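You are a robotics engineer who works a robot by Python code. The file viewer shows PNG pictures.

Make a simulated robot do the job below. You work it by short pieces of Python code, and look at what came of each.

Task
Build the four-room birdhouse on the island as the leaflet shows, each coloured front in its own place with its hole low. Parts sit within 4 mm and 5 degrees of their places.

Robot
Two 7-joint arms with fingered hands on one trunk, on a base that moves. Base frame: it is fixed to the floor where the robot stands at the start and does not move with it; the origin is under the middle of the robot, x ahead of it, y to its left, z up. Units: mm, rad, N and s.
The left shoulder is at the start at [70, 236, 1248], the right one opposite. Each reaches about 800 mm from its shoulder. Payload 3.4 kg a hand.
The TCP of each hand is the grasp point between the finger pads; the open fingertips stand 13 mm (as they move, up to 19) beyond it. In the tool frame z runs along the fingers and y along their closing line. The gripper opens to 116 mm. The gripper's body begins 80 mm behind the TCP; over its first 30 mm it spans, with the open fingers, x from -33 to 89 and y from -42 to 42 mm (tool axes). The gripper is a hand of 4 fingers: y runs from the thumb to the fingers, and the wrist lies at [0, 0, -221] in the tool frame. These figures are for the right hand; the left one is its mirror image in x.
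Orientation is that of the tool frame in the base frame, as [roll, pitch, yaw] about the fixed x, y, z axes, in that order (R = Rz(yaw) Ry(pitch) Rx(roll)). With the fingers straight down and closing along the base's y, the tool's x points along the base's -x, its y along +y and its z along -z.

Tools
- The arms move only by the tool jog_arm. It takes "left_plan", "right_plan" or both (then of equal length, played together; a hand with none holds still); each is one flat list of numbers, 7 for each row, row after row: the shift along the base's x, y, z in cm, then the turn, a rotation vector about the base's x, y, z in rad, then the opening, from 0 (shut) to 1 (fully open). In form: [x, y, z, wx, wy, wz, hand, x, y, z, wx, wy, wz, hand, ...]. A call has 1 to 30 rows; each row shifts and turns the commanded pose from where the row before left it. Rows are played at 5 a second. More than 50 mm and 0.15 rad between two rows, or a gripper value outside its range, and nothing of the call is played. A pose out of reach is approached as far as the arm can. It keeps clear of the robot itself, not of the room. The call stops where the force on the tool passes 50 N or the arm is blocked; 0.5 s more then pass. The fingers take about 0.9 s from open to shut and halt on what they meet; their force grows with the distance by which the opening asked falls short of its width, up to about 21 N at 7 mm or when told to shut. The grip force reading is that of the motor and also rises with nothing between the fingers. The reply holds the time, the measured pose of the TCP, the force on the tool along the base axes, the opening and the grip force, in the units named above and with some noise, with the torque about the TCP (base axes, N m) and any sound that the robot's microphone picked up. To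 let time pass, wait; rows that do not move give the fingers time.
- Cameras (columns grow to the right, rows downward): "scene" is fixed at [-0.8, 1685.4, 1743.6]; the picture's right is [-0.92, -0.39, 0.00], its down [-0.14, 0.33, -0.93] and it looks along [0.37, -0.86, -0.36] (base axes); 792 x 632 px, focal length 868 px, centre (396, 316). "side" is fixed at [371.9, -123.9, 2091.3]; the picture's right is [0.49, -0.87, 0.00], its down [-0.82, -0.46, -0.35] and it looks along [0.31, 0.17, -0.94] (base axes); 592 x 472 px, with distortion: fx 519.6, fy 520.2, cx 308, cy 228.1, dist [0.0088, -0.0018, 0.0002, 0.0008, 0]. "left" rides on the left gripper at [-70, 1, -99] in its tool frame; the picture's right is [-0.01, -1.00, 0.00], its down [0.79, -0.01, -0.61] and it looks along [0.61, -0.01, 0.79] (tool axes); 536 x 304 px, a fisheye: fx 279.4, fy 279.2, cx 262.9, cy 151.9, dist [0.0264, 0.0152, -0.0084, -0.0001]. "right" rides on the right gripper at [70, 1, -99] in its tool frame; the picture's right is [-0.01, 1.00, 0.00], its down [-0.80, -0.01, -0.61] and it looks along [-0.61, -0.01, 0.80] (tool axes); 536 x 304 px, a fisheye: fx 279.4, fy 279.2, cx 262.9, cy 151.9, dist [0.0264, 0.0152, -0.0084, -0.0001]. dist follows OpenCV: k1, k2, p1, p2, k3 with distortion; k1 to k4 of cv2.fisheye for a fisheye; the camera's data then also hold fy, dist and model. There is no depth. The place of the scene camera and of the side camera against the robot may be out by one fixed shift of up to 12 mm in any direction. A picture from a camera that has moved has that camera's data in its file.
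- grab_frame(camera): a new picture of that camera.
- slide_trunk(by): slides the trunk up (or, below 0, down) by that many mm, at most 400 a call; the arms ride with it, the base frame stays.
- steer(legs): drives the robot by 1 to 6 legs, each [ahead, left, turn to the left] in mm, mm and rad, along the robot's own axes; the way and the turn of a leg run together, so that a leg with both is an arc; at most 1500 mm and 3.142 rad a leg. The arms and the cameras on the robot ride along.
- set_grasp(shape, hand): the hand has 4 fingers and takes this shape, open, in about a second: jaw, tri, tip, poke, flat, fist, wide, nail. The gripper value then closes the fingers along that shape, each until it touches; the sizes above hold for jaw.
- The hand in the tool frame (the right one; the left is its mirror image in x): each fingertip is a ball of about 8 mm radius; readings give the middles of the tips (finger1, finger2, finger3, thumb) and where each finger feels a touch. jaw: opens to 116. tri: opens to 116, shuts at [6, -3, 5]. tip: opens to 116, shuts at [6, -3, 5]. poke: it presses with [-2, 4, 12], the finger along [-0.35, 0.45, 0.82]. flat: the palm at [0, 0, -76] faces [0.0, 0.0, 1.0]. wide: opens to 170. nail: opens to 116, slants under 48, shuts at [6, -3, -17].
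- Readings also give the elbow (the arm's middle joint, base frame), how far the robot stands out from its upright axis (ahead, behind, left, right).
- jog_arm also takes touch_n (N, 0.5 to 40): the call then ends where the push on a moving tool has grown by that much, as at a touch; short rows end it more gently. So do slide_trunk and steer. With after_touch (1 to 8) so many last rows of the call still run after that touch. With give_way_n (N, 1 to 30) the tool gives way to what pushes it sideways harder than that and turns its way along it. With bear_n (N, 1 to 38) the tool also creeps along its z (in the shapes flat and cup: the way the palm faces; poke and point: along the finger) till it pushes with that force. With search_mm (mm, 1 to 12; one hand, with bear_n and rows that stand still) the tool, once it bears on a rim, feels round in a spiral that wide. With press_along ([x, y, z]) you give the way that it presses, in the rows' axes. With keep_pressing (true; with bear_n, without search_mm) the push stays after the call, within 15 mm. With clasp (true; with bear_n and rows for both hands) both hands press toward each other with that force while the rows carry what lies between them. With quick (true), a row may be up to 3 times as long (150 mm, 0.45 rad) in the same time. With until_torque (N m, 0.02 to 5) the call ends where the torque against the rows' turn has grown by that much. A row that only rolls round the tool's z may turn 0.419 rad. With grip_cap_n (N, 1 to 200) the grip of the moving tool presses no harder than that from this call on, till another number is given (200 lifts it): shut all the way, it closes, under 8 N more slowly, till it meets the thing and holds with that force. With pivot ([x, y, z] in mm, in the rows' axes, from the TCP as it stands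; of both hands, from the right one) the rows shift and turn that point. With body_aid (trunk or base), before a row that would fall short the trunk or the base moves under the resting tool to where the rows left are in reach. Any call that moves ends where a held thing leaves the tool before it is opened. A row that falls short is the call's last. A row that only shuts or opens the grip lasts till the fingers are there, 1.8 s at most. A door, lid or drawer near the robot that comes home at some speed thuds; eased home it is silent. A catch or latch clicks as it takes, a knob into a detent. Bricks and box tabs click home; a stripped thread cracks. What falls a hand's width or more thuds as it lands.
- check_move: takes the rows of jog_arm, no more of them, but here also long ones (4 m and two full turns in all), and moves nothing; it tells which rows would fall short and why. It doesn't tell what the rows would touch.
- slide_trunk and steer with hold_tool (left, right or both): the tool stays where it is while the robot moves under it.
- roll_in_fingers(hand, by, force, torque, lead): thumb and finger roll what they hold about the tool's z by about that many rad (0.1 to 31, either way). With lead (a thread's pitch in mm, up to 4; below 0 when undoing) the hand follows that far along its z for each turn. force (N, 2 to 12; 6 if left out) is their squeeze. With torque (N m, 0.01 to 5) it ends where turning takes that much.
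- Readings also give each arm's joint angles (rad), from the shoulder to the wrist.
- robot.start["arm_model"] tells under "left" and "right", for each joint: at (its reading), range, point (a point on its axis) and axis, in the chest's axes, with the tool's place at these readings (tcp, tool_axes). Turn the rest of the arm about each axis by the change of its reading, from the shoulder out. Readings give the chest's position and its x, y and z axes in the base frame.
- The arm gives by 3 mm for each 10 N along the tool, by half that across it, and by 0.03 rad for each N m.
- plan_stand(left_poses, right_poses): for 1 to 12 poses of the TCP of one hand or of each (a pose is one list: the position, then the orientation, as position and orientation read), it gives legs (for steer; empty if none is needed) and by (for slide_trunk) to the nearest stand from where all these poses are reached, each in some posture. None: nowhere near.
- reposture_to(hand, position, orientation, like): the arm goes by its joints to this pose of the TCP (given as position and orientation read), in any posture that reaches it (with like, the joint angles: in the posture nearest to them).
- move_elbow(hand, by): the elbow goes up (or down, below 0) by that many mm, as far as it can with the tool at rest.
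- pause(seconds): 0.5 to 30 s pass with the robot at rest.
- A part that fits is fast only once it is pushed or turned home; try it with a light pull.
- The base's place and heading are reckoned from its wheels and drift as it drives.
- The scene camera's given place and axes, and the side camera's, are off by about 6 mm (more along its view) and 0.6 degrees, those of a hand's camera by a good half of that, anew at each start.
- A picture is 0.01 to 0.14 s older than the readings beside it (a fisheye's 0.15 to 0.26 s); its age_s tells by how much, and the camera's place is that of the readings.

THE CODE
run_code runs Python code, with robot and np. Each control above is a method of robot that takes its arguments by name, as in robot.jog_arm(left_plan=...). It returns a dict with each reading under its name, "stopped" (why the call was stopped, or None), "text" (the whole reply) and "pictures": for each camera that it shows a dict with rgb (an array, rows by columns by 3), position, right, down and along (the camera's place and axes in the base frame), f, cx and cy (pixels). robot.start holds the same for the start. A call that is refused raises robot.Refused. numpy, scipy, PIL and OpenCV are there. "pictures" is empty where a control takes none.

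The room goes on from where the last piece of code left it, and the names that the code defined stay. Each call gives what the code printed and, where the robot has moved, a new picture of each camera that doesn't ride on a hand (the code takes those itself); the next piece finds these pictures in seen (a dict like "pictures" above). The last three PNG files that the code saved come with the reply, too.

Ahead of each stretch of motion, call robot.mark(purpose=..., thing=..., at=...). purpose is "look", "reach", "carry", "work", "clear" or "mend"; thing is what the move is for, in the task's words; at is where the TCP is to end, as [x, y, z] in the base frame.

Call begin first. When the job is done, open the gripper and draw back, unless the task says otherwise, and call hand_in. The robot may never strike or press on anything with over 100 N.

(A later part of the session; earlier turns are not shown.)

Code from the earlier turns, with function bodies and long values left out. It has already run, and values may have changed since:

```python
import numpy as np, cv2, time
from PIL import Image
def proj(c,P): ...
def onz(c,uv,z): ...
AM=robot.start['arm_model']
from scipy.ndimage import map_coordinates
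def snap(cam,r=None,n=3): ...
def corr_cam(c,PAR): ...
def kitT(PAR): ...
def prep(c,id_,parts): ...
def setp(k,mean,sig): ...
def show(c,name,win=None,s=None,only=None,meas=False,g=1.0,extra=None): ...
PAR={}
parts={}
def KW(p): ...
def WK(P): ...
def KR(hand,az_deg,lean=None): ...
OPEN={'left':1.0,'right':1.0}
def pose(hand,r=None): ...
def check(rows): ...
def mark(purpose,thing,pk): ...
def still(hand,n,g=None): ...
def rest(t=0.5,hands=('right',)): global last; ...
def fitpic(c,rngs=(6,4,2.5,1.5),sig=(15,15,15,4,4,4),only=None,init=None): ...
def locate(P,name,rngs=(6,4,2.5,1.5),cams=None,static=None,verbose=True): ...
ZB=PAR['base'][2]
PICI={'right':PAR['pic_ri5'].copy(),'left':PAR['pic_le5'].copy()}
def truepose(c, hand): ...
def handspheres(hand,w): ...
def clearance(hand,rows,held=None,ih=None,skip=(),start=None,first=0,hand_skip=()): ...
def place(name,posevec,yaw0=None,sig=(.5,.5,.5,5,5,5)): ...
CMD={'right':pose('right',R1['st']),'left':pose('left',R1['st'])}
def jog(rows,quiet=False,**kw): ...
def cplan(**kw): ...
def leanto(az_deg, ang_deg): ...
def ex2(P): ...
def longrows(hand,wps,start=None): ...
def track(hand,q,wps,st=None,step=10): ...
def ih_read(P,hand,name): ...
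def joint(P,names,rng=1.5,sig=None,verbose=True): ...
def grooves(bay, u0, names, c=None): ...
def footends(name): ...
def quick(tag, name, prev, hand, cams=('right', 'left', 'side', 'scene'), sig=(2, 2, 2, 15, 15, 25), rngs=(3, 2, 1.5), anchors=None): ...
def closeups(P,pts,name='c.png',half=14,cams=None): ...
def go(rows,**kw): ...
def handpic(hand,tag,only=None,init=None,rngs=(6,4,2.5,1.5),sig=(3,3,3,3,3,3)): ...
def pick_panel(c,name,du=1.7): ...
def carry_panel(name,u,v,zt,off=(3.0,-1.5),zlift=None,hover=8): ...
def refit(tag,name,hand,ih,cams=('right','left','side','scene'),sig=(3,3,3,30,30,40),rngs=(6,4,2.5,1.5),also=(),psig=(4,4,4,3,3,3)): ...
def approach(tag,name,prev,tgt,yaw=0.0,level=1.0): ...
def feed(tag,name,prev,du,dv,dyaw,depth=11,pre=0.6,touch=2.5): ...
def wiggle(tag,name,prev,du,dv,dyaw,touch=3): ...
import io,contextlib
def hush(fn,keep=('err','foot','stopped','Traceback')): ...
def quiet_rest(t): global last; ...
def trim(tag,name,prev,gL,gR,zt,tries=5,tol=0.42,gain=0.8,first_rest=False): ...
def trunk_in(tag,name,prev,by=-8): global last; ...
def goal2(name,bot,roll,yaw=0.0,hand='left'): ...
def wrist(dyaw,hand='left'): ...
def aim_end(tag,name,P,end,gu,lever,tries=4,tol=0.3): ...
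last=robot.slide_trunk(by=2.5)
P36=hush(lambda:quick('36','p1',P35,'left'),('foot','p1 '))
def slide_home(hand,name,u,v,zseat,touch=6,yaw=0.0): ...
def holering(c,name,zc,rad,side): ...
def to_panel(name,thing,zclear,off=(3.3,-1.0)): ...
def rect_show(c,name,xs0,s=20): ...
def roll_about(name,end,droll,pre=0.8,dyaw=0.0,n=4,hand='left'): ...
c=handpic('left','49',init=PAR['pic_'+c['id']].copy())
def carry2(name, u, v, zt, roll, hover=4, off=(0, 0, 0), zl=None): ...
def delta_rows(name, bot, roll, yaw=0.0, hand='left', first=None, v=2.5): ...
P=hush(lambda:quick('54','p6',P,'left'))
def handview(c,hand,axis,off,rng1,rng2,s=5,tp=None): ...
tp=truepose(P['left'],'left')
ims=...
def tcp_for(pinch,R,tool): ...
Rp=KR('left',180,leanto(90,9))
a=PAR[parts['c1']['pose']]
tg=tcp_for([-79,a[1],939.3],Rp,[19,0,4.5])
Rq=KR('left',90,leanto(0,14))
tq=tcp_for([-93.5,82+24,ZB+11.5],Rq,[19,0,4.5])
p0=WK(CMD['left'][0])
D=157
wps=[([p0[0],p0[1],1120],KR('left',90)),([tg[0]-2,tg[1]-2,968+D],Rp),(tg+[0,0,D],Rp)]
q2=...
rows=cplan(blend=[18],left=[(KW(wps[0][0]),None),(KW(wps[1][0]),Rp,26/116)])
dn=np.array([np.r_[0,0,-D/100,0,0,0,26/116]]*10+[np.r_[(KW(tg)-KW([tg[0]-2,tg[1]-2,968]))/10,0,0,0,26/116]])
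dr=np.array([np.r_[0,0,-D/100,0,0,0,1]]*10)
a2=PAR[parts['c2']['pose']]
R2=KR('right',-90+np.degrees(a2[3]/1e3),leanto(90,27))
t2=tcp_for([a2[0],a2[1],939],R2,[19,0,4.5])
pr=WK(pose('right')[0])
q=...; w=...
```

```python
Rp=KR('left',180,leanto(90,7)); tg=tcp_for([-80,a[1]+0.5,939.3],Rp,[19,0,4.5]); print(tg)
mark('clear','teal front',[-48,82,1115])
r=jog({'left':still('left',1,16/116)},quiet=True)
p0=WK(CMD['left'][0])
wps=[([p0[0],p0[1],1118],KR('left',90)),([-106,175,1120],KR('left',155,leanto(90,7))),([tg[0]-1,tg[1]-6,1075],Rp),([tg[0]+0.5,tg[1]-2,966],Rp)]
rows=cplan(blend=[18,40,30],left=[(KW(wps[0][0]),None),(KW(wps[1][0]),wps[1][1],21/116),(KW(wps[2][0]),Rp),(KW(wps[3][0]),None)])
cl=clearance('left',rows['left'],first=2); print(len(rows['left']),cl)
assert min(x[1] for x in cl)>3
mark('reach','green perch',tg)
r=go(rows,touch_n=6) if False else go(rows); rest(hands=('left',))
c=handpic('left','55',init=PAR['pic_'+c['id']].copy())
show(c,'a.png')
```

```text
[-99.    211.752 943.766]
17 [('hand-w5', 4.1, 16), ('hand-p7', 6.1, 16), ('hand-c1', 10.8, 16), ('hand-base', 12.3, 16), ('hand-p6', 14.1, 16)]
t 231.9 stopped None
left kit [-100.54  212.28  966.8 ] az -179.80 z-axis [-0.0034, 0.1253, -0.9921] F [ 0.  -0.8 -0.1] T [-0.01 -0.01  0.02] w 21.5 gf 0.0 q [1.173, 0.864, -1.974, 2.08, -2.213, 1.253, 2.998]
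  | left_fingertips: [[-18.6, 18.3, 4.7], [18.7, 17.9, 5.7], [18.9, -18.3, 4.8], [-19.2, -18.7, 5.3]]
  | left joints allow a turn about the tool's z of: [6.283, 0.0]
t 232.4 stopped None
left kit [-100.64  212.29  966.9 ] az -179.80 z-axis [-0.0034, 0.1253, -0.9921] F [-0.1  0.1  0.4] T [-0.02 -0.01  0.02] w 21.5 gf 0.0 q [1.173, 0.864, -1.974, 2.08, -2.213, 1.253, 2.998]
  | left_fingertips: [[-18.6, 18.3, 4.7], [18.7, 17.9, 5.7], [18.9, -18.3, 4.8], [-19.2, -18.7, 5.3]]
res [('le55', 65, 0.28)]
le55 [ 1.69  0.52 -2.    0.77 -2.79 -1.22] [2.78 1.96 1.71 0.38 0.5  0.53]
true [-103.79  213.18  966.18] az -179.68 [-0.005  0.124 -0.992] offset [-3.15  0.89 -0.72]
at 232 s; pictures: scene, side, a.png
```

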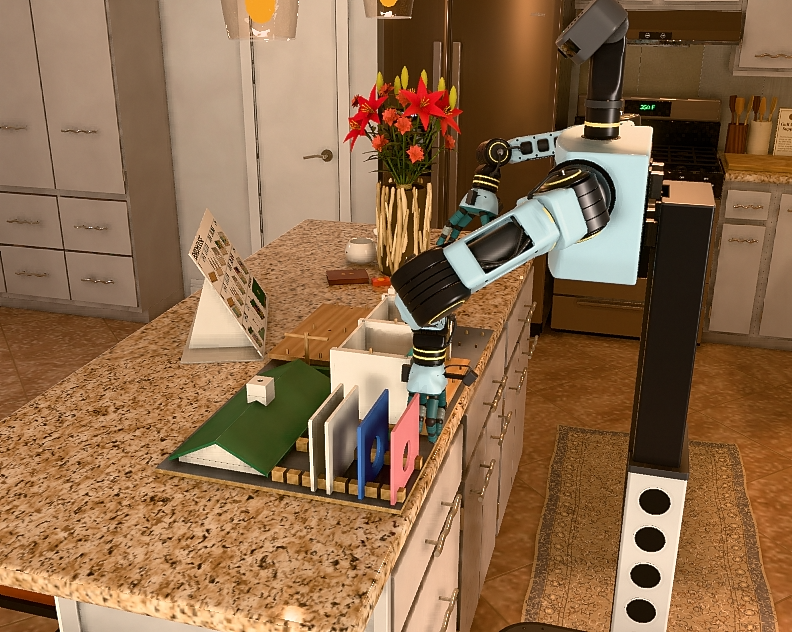

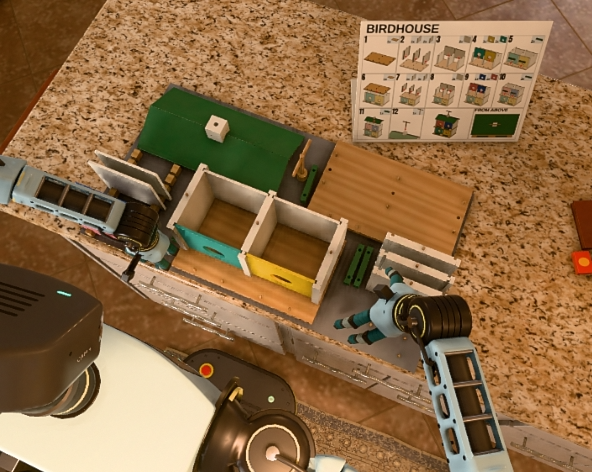

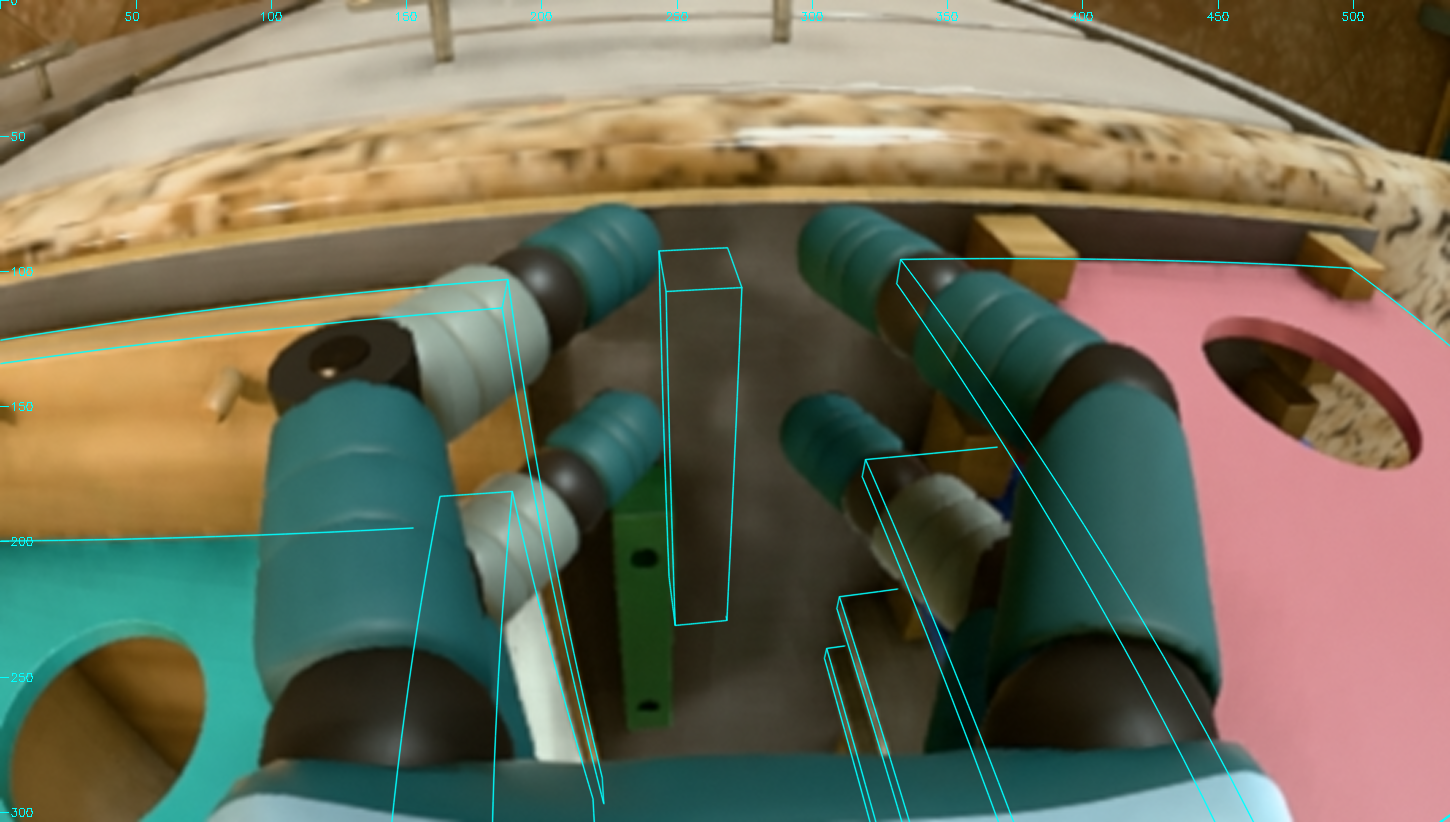

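```python
cc=corr_cam(c,PAR)
for px in [(227,191),(247,190),(232,269),(248,268),(238,206),(239.5,261)]:
    print(px,WK(onz(cc,px,944.8)).round(1))
ims=[]
for Pn in (P36,P):
    s=Pn['side']; ims.append(show(s,None,(120,170,220,280),6,only=['c1']))
s=snap('side'); prep(s,'si55',parts); ims.append(show(s,None,(120,170,220,280),6,only=['c1']))
Image.fromarray(np.hstack(ims)).save('a.png')
s2=snap('right'); prep(s2,'ri55',parts); fitpic(s2,init=PICI['right']); show(s2,'b.png',(290,110,410,230),8)
s3=snap('scene'); prep(s3,'sc55',parts); show(s3,'c.png',(370,370,490,490),8,only=['c1'])
```

```text
(227, 191) [[-48.  192.  944.8]]
(247, 190) [[-47.5 204.3 944.8]]
(232, 269) [[ 50.2 188.6 944.8]]
(248, 268) [[ 51.  202.6 944.8]]
(238, 206) [[-33.3 198.1 944.8]]
(239.5, 261) [[ 37.3 195.8 944.8]]
res [('ri55', 783, 0.22)]
ri55 [ 1.14  1.91 -0.15  0.33 -0.61 -0.85] [0.36 0.44 0.45 0.18 0.15 0.14]
at 232 s; pictures: a.png, b.png, c.png
```

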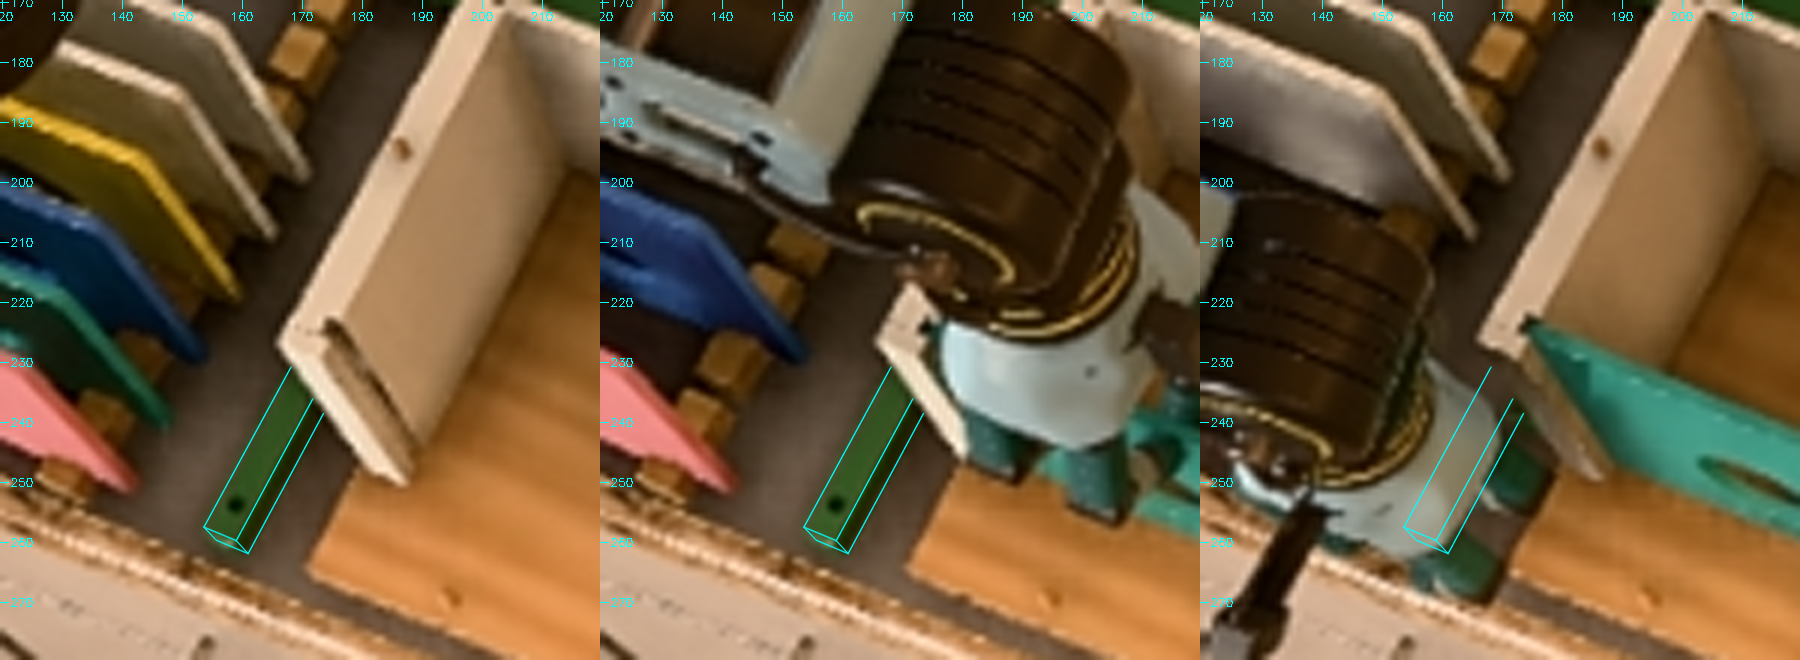

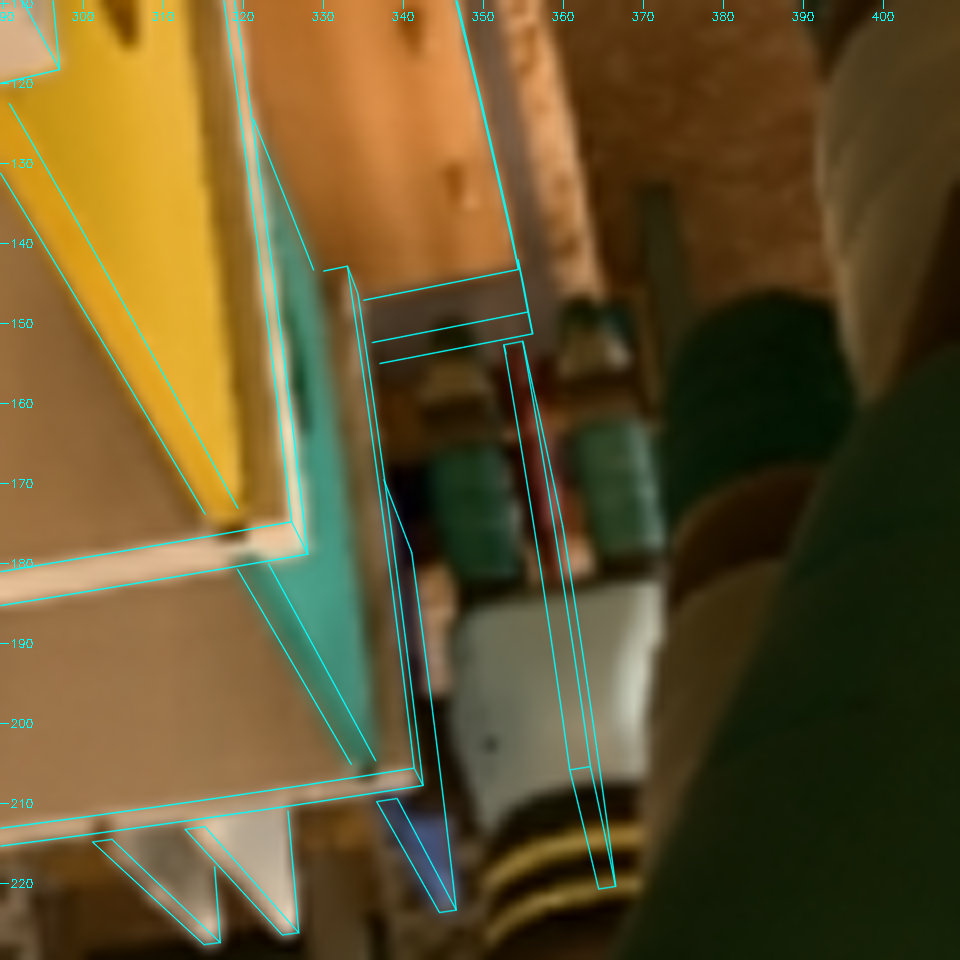

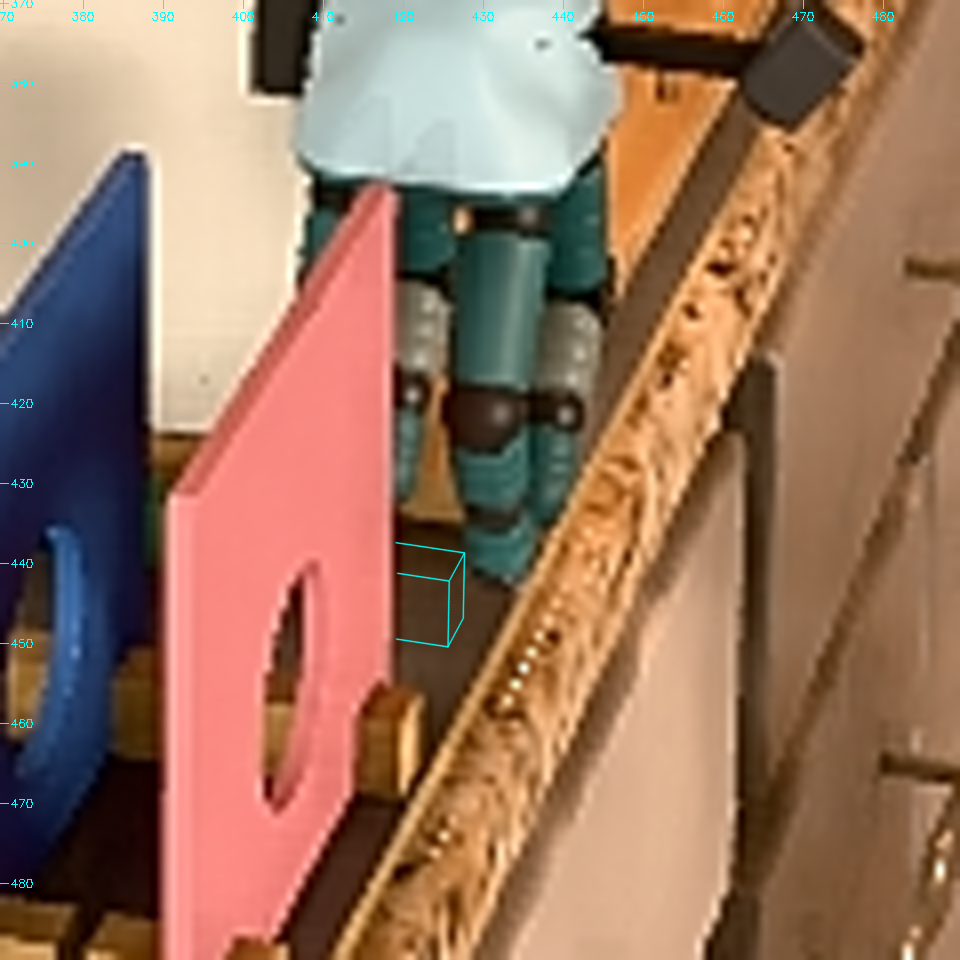

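```python
print(r['text'])
print(np.round(rows['left'],2))
```

```text
clock: 231.9
left_position: [517.4, 336.6, 966.8]
left_orientation: [-3.016, 0.003, 0.12]
left_force: [0.1, -0.8, -0.1]
left_wrist_torque: [-0.01, -0.01, 0.02]
left_gripper_width: 21.5
left_grip_force: 0.0
left_shape: jaw
left_fingertips: [[-18.6, 18.3, 4.7], [18.7, 17.9, 5.7], [18.9, -18.3, 4.8], [-19.2, -18.7, 5.3]]
left_joint angles: [1.173, 0.864, -1.974, 2.08, -2.213, 1.253, 2.998]
left_elbow: [427.0, 559.6, 1332.8]
right_position: [603.2, -145.2, 1182.1]
right_orientation: [3.14, 0.415, -1.839]
right_force: [-0.3, -0.2, 0.7]
right_wrist_torque: [-0.05, 0.0, 0.0]
right_gripper_width: 116.1
right_grip_force: 0.1
right_shape: jaw
right_fingertips: [[18.8, 66.5, 4.9], [-18.7, 67.2, 4.5], [-18.9, -66.4, 5.3], [18.2, -65.8, 4.8]]
right_joint angles: [1.527, 1.803, -1.667, 2.351, -1.395, 1.138, 0.862]
right_elbow: [324.3, -393.8, 1417.1]
left joints allow a turn about the tool's z of: [6.283, 0.0]
trunk travel left (down, up): [-926.0, 14.0]
robot x, y, heading: [227.3, 107.2, 0.112]
stands out: [424.0, 263.0, 496.0, 574.0]
chest position: [231.8, 106.5, 1418.6]
chest axes: [[0.9935, 0.1137, -0.0017], [-0.1137, 0.9935, 0.0007], [0.0017, -0.0005, 1.0]]
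[[-0.01  0.01  1.98  0.    0.    0.    0.14]
 [-0.62  0.77  1.41  0.01 -0.01  0.09  0.14]
 [-0.72  0.89  0.13  0.01 -0.01  0.13  0.15]
 [-0.79  0.99  0.02  0.01 -0.01  0.13  0.15]
 [-0.79  0.99  0.02  0.01 -0.01  0.13  0.16]
 [-0.79  0.99  0.02  0.01 -0.01  0.13  0.16]
 [-0.79  0.98  0.02  0.01 -0.01  0.13  0.17]
 [-0.7   0.93 -0.06  0.01 -0.01  0.13  0.17]
 [-0.57  0.86 -0.17  0.01 -0.01  0.13  0.18]
 [-0.45  0.79 -0.29  0.01 -0.01  0.13  0.18]
 [-0.48  1.27 -0.88  0.   -0.02  0.13  0.18]
 [-0.03  0.99 -1.29  0.   -0.02  0.13  0.18]
 [ 0.06  0.72 -1.48  0.   -0.02  0.13  0.18]
 [ 0.06  0.63 -3.23  0.   -0.    0.04  0.18]
 [ 0.04  0.15 -3.96  0.    0.    0.    0.18]
 [ 0.03  0.11 -2.78  0.    0.    0.    0.18]
 [ 0.01  0.05 -1.19  0.    0.    0.    0.18]]
at 232 s; pictures: none, as the robot has not moved
```

```python
setp('c1b',[1.6,196.9,944.8,-28,0,0],(3,3,0.3,30,0.01,0.01)); parts['c1']=dict(parts['c1'],pose='c1b')
prep(c,'le55b',parts); fitpic(c,only=[n for n in parts if n!='c1'],init=PAR['pic_le55'].copy()); locate({'left':c},'c1',rngs=(3,2,1.5))
show(c,'a.png',(180,140,320,290),7)
a=PAR['c1b']
Rb=KR('left',90+np.degrees(a[3]/1e3),leanto(-90,2)); tb=tcp_for([a[0]-4.5,a[1],938],Rb,[19,0,4.5]); print(tb,(kitT(PAR)[0].T@Rb).round(3))
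p0=WK(CMD['left'][0])
wps=[([p0[0]-2,p0[1]-4,1105],Rp),([-50,214,1112],KR('left',120)),([tb[0],tb[1],1105],Rb),(tb,Rb)]
q,w=track('left',last['left_joint angles'],wps); print(q.round(2),w)
Rq=KR('left',180,leanto(0,2)); tq=tcp_for([-93.5,82,ZB+11],Rq,[19,0,4.5]); print(tq)
wp2=[(tb+[0,0,60],Rb),([-150,200,1010],Rb),([-160,120,1000],KR('left',150)),(tq+[0,0,25],Rq),(tq,Rq)]
q2,w=track('left',q,wp2); print(q2.round(2),w)
```

```text
res [('le55b', 57, 0.21)]
le55b [ 5.79 -2.8  -3.18  1.46 -2.38 -0.93] [8.69 3.67 2.43 0.67 1.39 0.71]
res [('le55b', 94, 0.22)]
c1 [  0.68 196.83 944.76 -36.77  -0.     0.  ] sd [0.67 0.23 0.3  4.41 0.01 0.01] bottom centre [  0.68 196.83 927.4 ] [('left', 37)]
[ -3.124 215.96  941.835] [[-0.037 -0.999  0.   ]
 [-0.999  0.037 -0.035]
 [ 0.035 -0.001 -0.999]]
[ 1.21  0.8  -1.94  1.7  -1.94  0.97  1.02] 0.0
[-112.645   82.     961.667]
[ 0.61  0.56 -1.42  1.98 -2.5   1.52  2.95] 0.0
at 232 s; pictures: a.png
```

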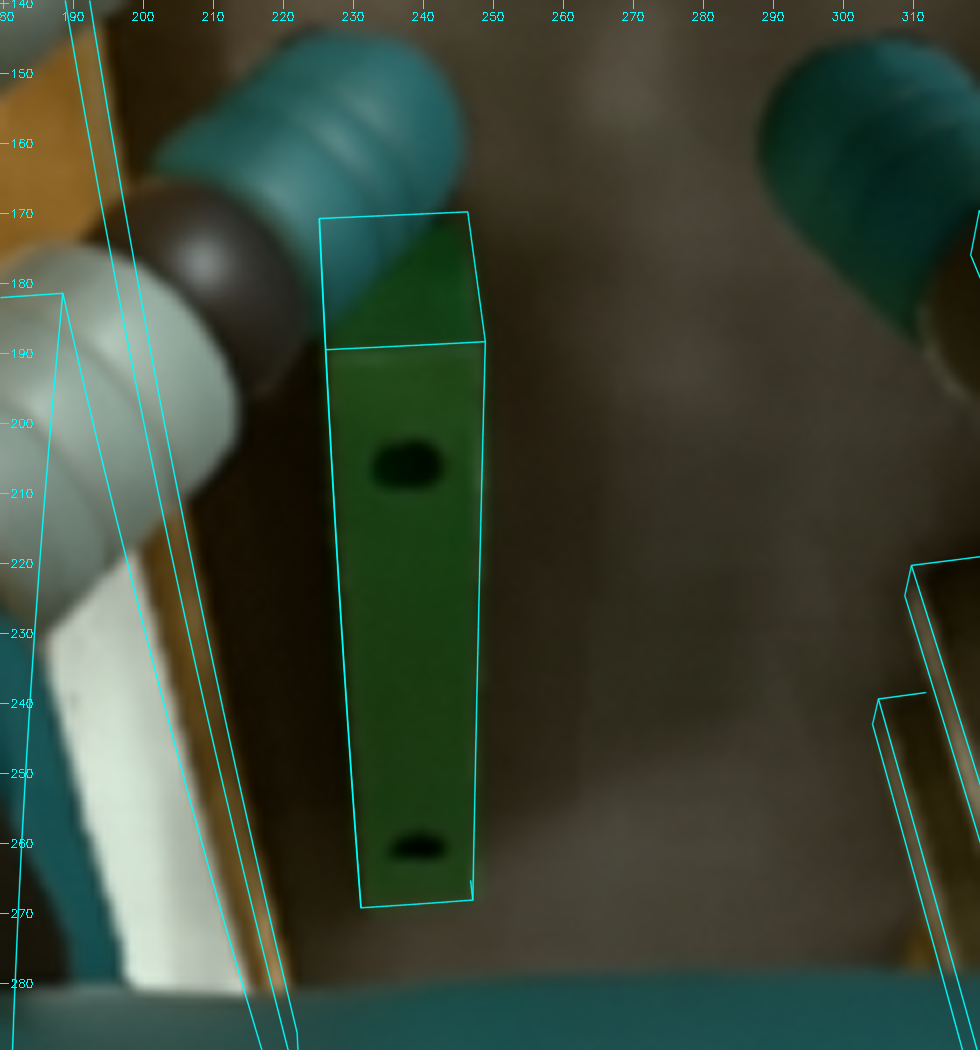

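```python
Rb=KR('left',89.5,leanto(-90,2)); tb=tcp_for([a[0]-4.0,a[1],938],Rb,[19,0,4.5]); print(tb)
wps=[([p0[0]-2,p0[1]-4,1105],Rp),([-50,214,1112],KR('left',120)),([tb[0],tb[1],1105],Rb),(tb,Rb)]
wp2=[(tb+[0,0,60],Rb),([-150,200,1010],Rb),([-160,120,1000],KR('left',150)),(tq+[0,0,25],Rq),(tq,Rq)]
print(check(longrows('left',wps+wp2)))
rows=cplan(blend=[25,30,25],left=[(KW(wps[0][0]),None),(KW(wps[1][0]),wps[1][1],0.7),(KW([tb[0],tb[1],1108]),Rb,1.0),(KW([tb[0],tb[1],1020]),None)])
print(len(rows['left']),clearance('left',rows['left']))
dn=np.array([np.r_[0,0,-(1020-tb[2])/80,0,0,0,1]]*8); print(clearance('left',dn,start=(KW([tb[0],tb[1],1020]),Rb)))
print(handspheres('left',1.0).round(0)[60:].tolist())
```

```text
[ -3.156 215.972 941.834]
every row is in reach
left fingertips at the last pose, as now bent (base frame): [[504.0, 187.0, 955.0], [542.0, 191.0, 957.0], [538.0, 228.0, 958.0], [500.0, 224.0, 955.0]]
19 [('hand-p7', 2.5, 1), ('hand-w5', 5.9, 0), ('hand-p2', 7.3, 18), ('hand-p5', 9.8, 18), ('hand-p6', 16.6, 0), ('hand-p3', 17.1, 18), ('hand-base', 19.4, 0)]
[('hand-w5', -8.7, 7), ('hand-p3', -1.5, 6), ('hand-p5', 3.7, 7), ('hand-c1', 4.0, 7), ('hand-p2', 8.8, 7), ('hand-base', 13.2, 6), ('hand-p7', 23.8, 0)]
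[[-21.0, -30.0, -92.0, 13.0], [-21.0, 0.0, -92.0, 13.0], [-21.0, 30.0, -92.0, 13.0], [0.0, -30.0, -92.0, 13.0], [0.0, 0.0, -92.0, 13.0], [0.0, 30.0, -92.0, 13.0], [21.0, -30.0, -92.0, 13.0], [21.0, 0.0, -92.0, 13.0], [21.0, 30.0, -92.0, 13.0], [-21.0, -30.0, -110.0, 13.0], [-21.0, 0.0, -110.0, 13.0], [-21.0, 30.0, -110.0, 13.0], [0.0, -30.0, -110.0, 13.0], [0.0, 0.0, -110.0, 13.0], [0.0, 30.0, -110.0, 13.0], [21.0, -30.0, -110.0, 13.0], [21.0, 0.0, -110.0, 13.0], [21.0, 30.0, -110.0, 13.0], [-21.0, -30.0, -130.0, 13.0], [-21.0, 0.0, -130.0, 13.0], [-21.0, 30.0, -130.0, 13.0], [0.0, -30.0, -130.0, 13.0], [0.0, 0.0, -130.0, 13.0], [0.0, 30.0, -130.0, 13.0], [21.0, -30.0, -130.0, 13.0], [21.0, 0.0, -130.0, 13.0], [21.0, 30.0, -130.0, 13.0], [-78.0, 0.0, -108.0, 17.0], [-50.0, 0.0, -112.0, 10.0], [42.0, 0.0, -115.0, 16.0], [0.0, 0.0, -165.0, 36.0], [0.0, 0.0, -221.0, 50.0]]
at 232 s; pictures: scene, side
```

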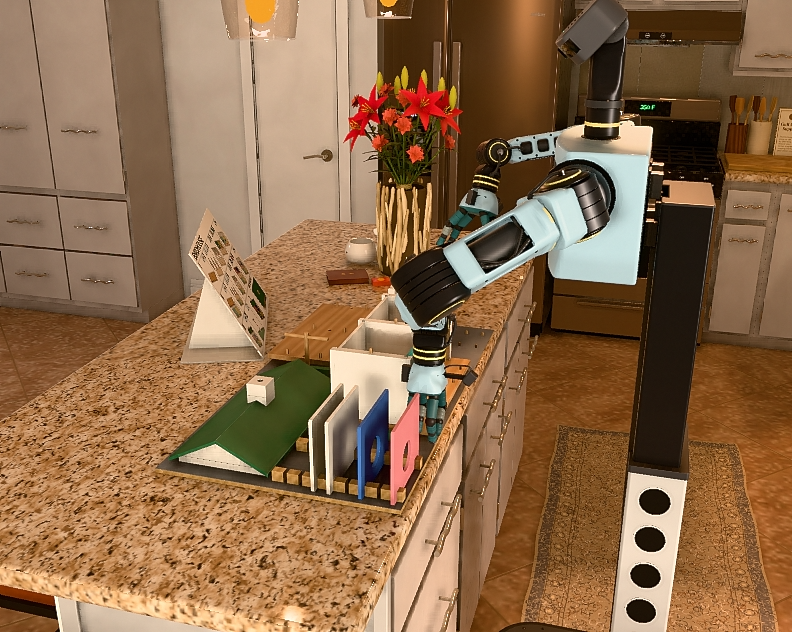

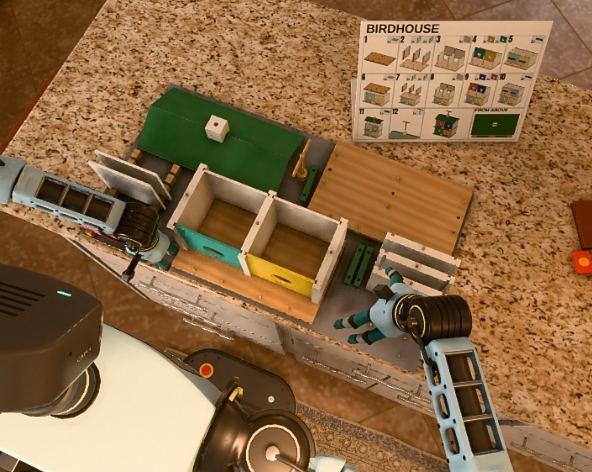

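```python
s3=snap('scene',n=6); prep(s3,'sc55b',parts); s4=snap('side',n=6); prep(s4,'si55b',parts)
tp=truepose(c,'left')
ims=[handview(s3,'left','x',0,(-110,80),(-280,30),4,tp),handview(s2,'left','x',0,(-110,80),(-280,30),4,tp)]
Image.fromarray(np.hstack(ims)).save('a.png')
Image.fromarray(s4['rgb'].astype(np.uint8)[200:300,100:200]).resize((1000,1000),Image.BICUBIC).save('b.png')
```

```text
at 232 s; pictures: a.png, b.png
```

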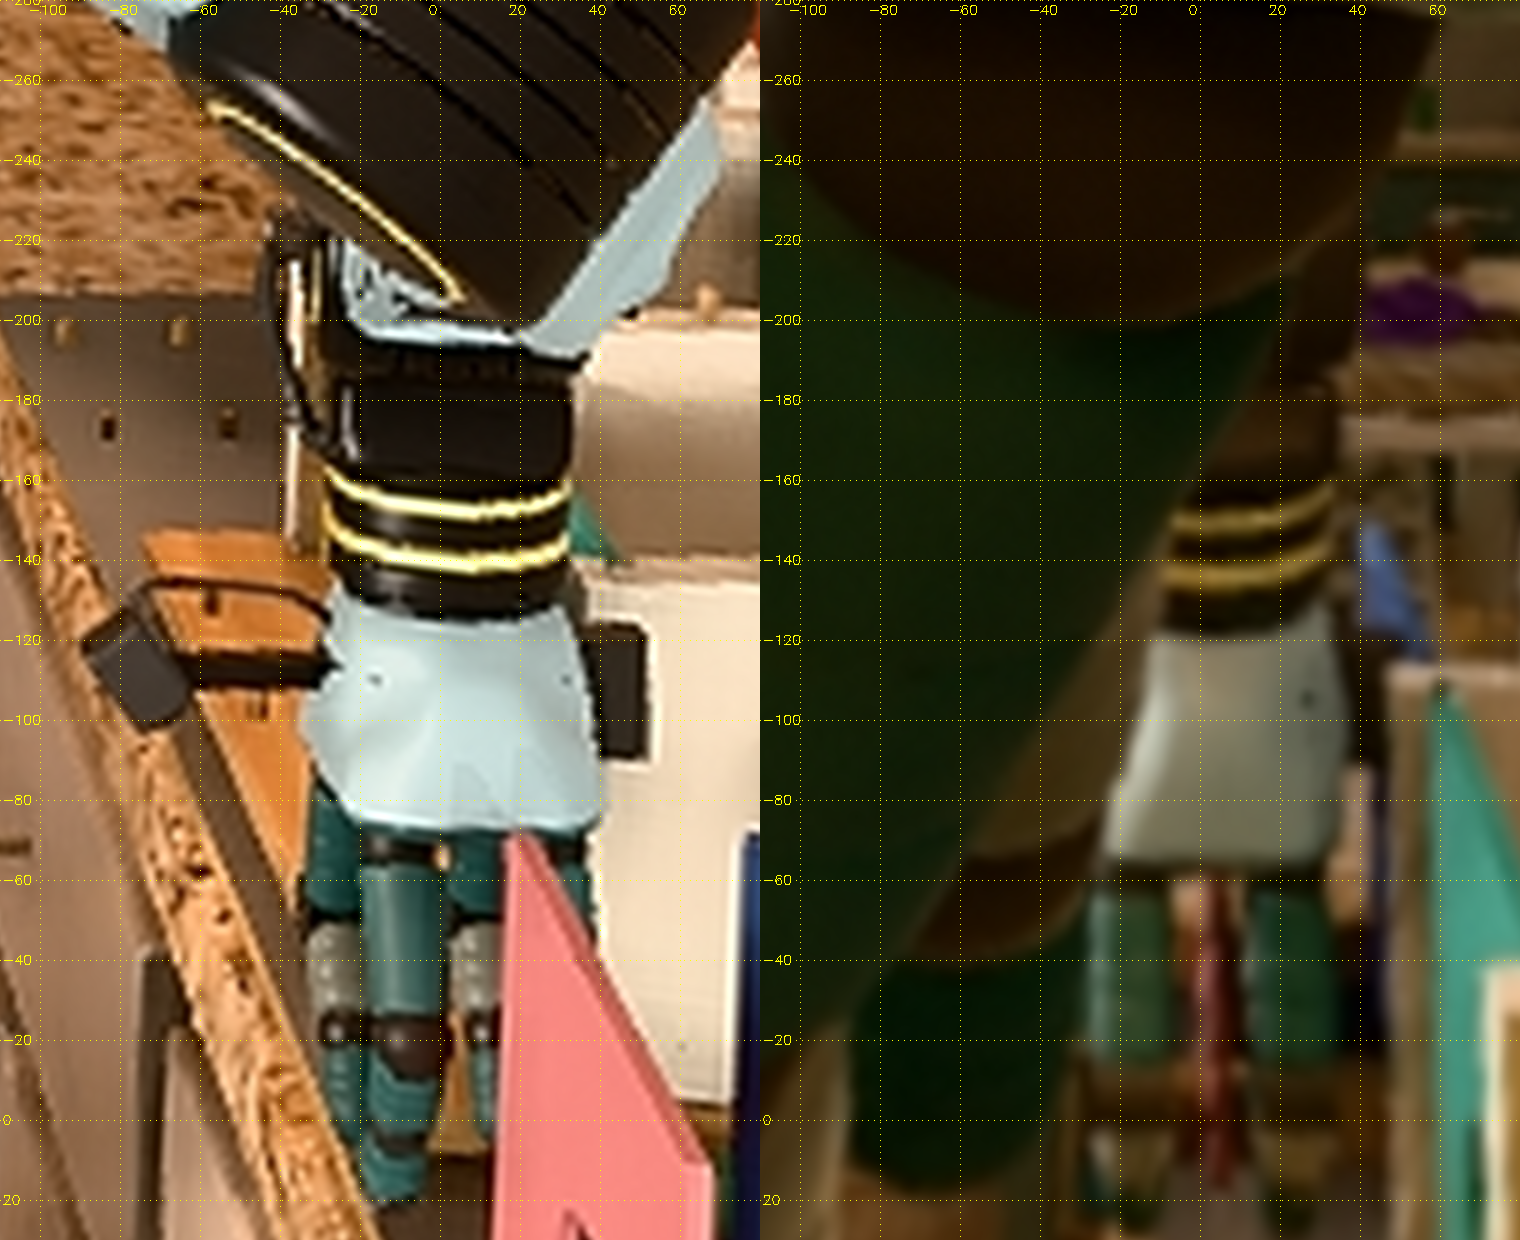

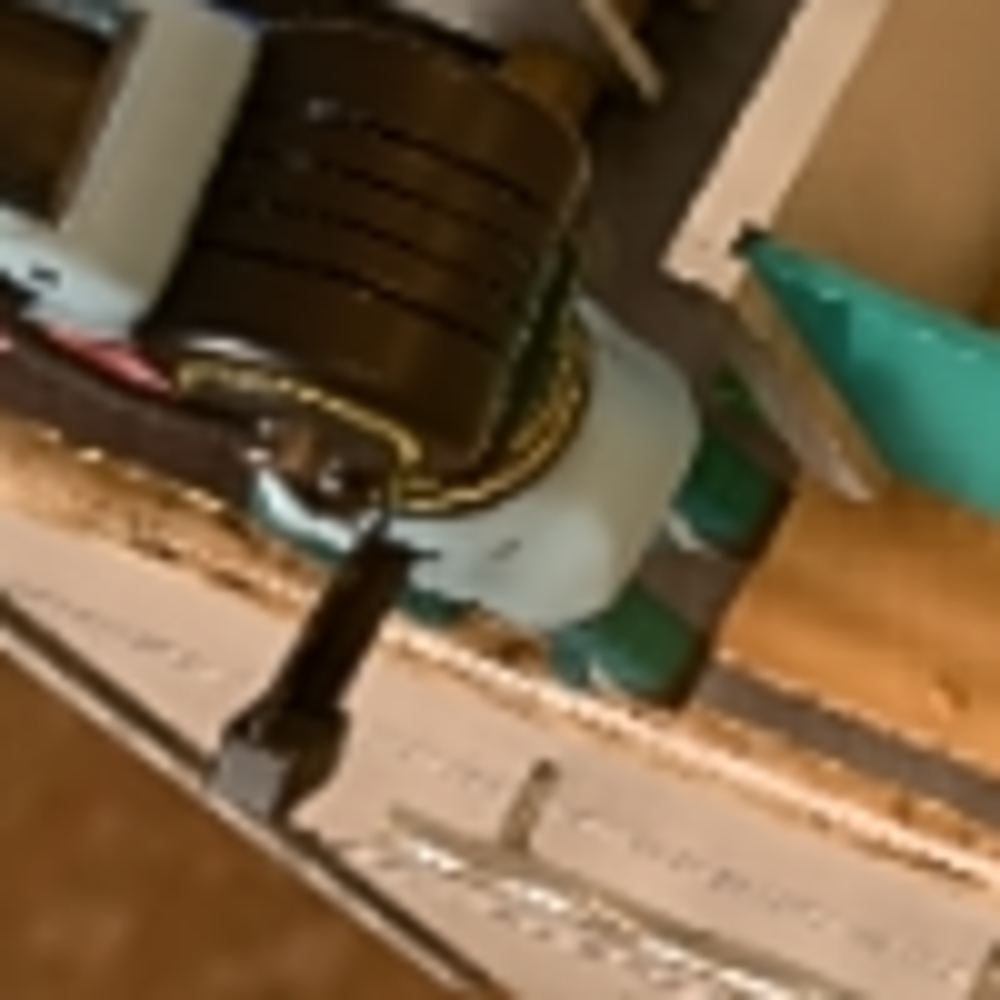

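```python
Rb=KR('left',89.5,leanto(-90,3)); tb=tcp_for([a[0]-4.0,a[1],938],Rb,[19,0,4.5]); print(tb)
off=np.array([2.5,-0.8,0.8])   # reading minus true, seen here before
rows=cplan(v=36,blend=[8,25,30,25],left=[(KW([p0[0]+1,p0[1]-5,990]),None),(KW([p0[0]+1,p0[1]-5,1108]),None),(KW([-48,214,1114]),KR('left',125),0.6),(KW(np.r_[tb[:2]+[0,4],1110]+off),Rb,1.0),(KW(np.r_[tb[:2]+[0,3],1012]+off),None)])
cl=clearance('left',rows['left']); print(len(rows['left']),cl)
mark('reach','green perch',tb)
r=go(rows); rest(hands=('left',))
c=handpic('left','56',only=[n for n in parts if n!='c1'],init=PAR['pic_le55'].copy())
setp('c1c',PAR['c1b'],(2,2,0.3,20,0.01,0.01)); parts['c1']=dict(parts['c1'],pose='c1c'); c['parts']['c1']=parts['c1']
locate({'left':c},'c1',rngs=(4,2,1.5))
show(c,'a.png')
```

```text
[ -3.156 216.036 941.499]
20 [('hand-p7', 3.4, 0), ('hand-p5', 3.5, 19), ('hand-p2', 3.9, 19), ('hand-w5', 5.1, 1), ('hand-p3', 12.5, 19), ('hand-p6', 15.3, 1), ('hand-base', 18.0, 0)]
t 236.9 stopped None
left kit [  -0.29  219.78 1012.  ] az 89.73 z-axis [0.0034, -0.045, -0.999] F [ 0.7 -0.1  0.1] T [0.01 0.01 0.03] w 116.3 gf 0.0 q [1.312, 0.923, -1.862, 1.876, -1.871, 1.11, 1.033]
  | left_fingertips: [[-19.2, 66.2, 5.7], [18.6, 65.5, 5.3], [19.4, -65.6, 4.8], [-18.2, -66.0, 4.8]]
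  | left joints allow a turn about the tool's z of: [4.014, -1.92]
t 237.4 stopped None
left kit [  -0.39  219.79 1011.9 ] az 89.73 z-axis [0.0034, -0.045, -0.999] F [ 0.1 -0.2  0.1] T [-0.01  0.01  0.02] w 116.3 gf 0.0 q [1.312, 0.923, -1.862, 1.878, -1.871, 1.11, 1.035]
  | left_fingertips: [[-19.2, 66.2, 5.7], [18.6, 65.5, 5.3], [19.4, -65.6, 4.8], [-18.2, -66.0, 4.8]]
res [('le56', 110, 0.71)]
le56 [ -9.26 -15.62   1.67   1.95  -3.35  -0.05] [0.89 1.39 1.42 0.16 0.15 0.11]
true [  -0.35  221.49 1010.48] az 89.11 [-0.008 -0.054 -0.999] offset [ 0.04  1.7  -1.42]
res [('le56', 194, 0.32)]
c1 [  0.67 196.63 944.75 -38.58  -0.     0.  ] sd [2.   0.26 0.3  6.2  0.01 0.01] bottom centre [  0.67 196.63 927.38] [('left', 84)]
at 237 s; pictures: scene, side, a.png
```

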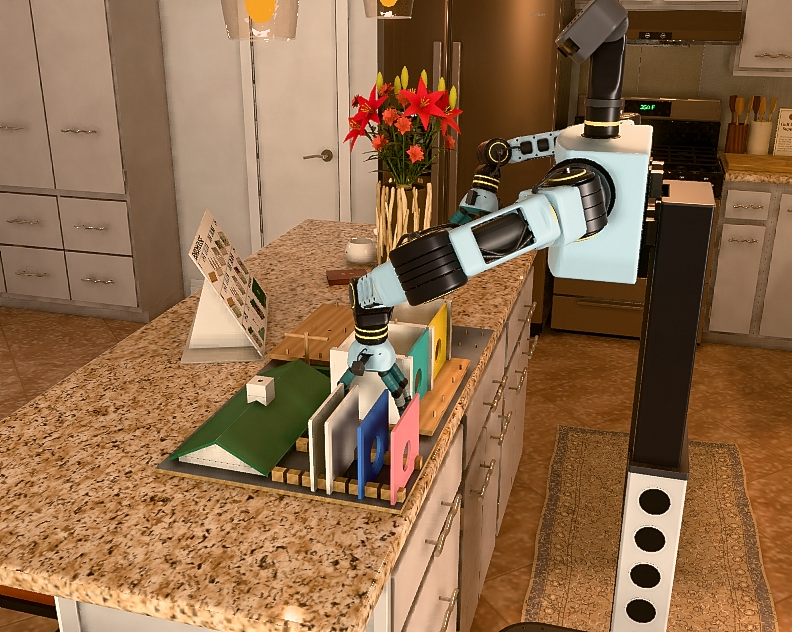

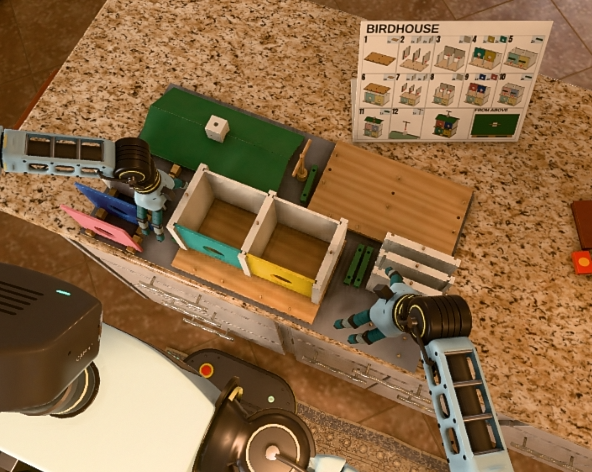

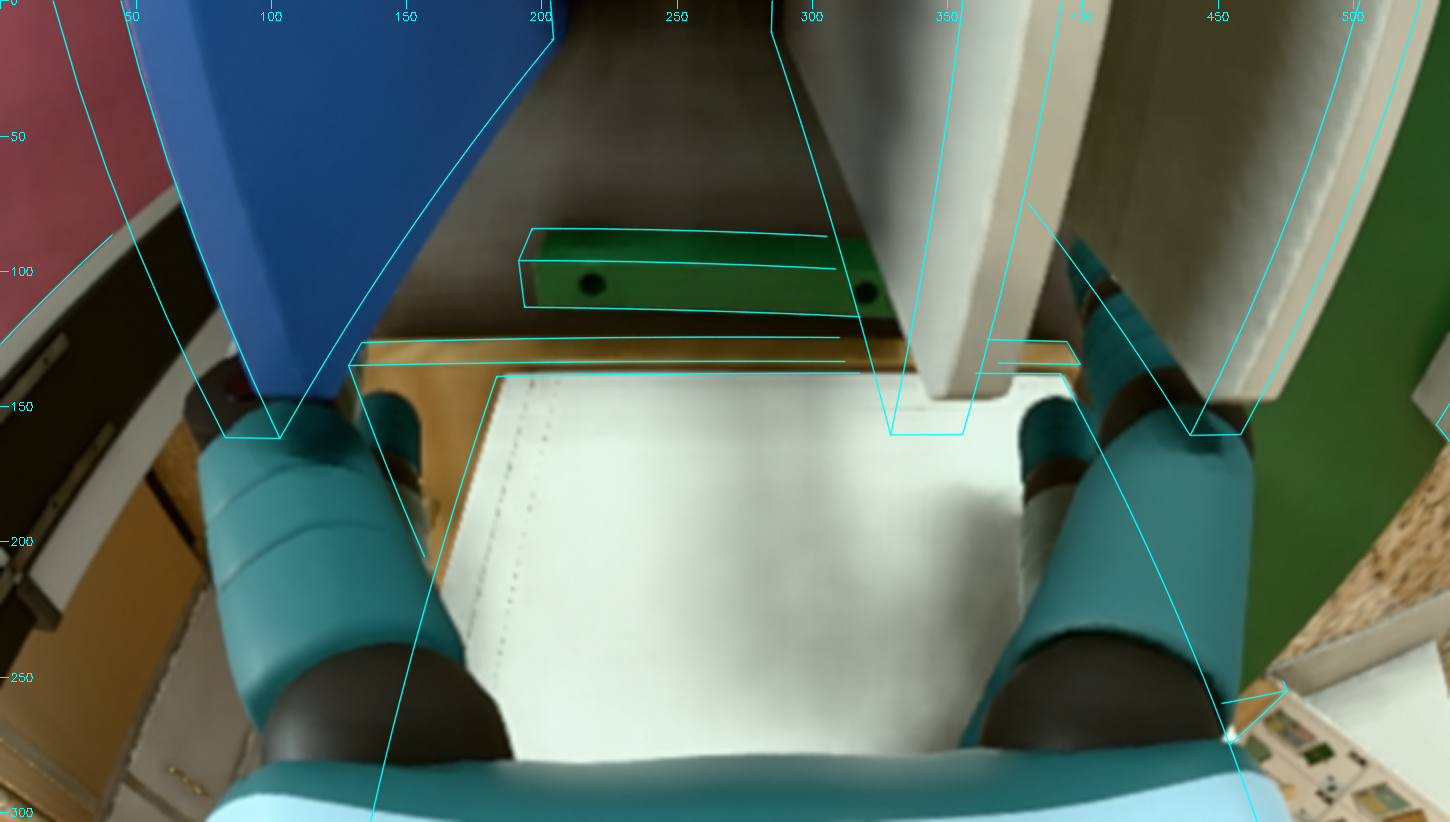

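```python
def gridfit(c,only,sig=(3,3,3,3,3,3),inits=((0,0,0),(-3,0,0),(3,0,0),(0,3,0),(0,-3,0)),rot=(1,-1,-3),rngs=(8,5,3,1.5)):
    best=None; Rk=kitT(PAR)[0]
    for d in inits:
        with contextlib.redirect_stdout(io.StringIO()):
            fitpic(c,rngs=rngs,sig=sig,only=only,init=np.r_[rot,Rk@np.array(d,float)])
        n=sum(len(m['w']) for m in c['M'].values()); v=PAR['pic_'+c['id']].copy()
        if best is None or n>best[0]: best=(n,v)
    fitpic(c,rngs=(2,1.5),sig=sig,only=only,init=best[1])
    hand=c['name']; p,R=truepose(c,hand); Rl=kitT(PAR)[0].T@R; cam=Rl[:,0]*(1 if hand=='right' else -1)
    print('true',WK(p).round(2),'az %.2f'%np.degrees(np.arctan2(cam[1],cam[0])),Rl[:,2].round(4),'offset',(WK(p)-WK(pose(hand,c['st'])[0])).round(2))
gridfit(c,[n for n in parts if n!='c1'])
setp('c1c',PAR['c1b'],(2,2,0.3,20,0.01,0.01)); locate({'left':c},'c1',rngs=(4,2,1.5))
show(c,'a.png')
```

```text
res [('le56', 241, 0.39)]
le56 [-0.7   1.49 -1.95 -3.75 -1.49 -0.63] [0.61 0.66 0.71 0.07 0.07 0.05]
true [  -3.97  221.26 1011.46] az 89.87 [ 0.003 -0.046 -0.999] offset [-3.58  1.47 -0.44]
res [('le56', 347, 0.27)]
c1 [  2.16 196.37 944.75 -31.36  -0.     0.  ] sd [0.22 0.24 0.3  5.21 0.01 0.01] bottom centre [  2.16 196.37 927.38] [('left', 106)]
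at 237 s; pictures: a.png
```

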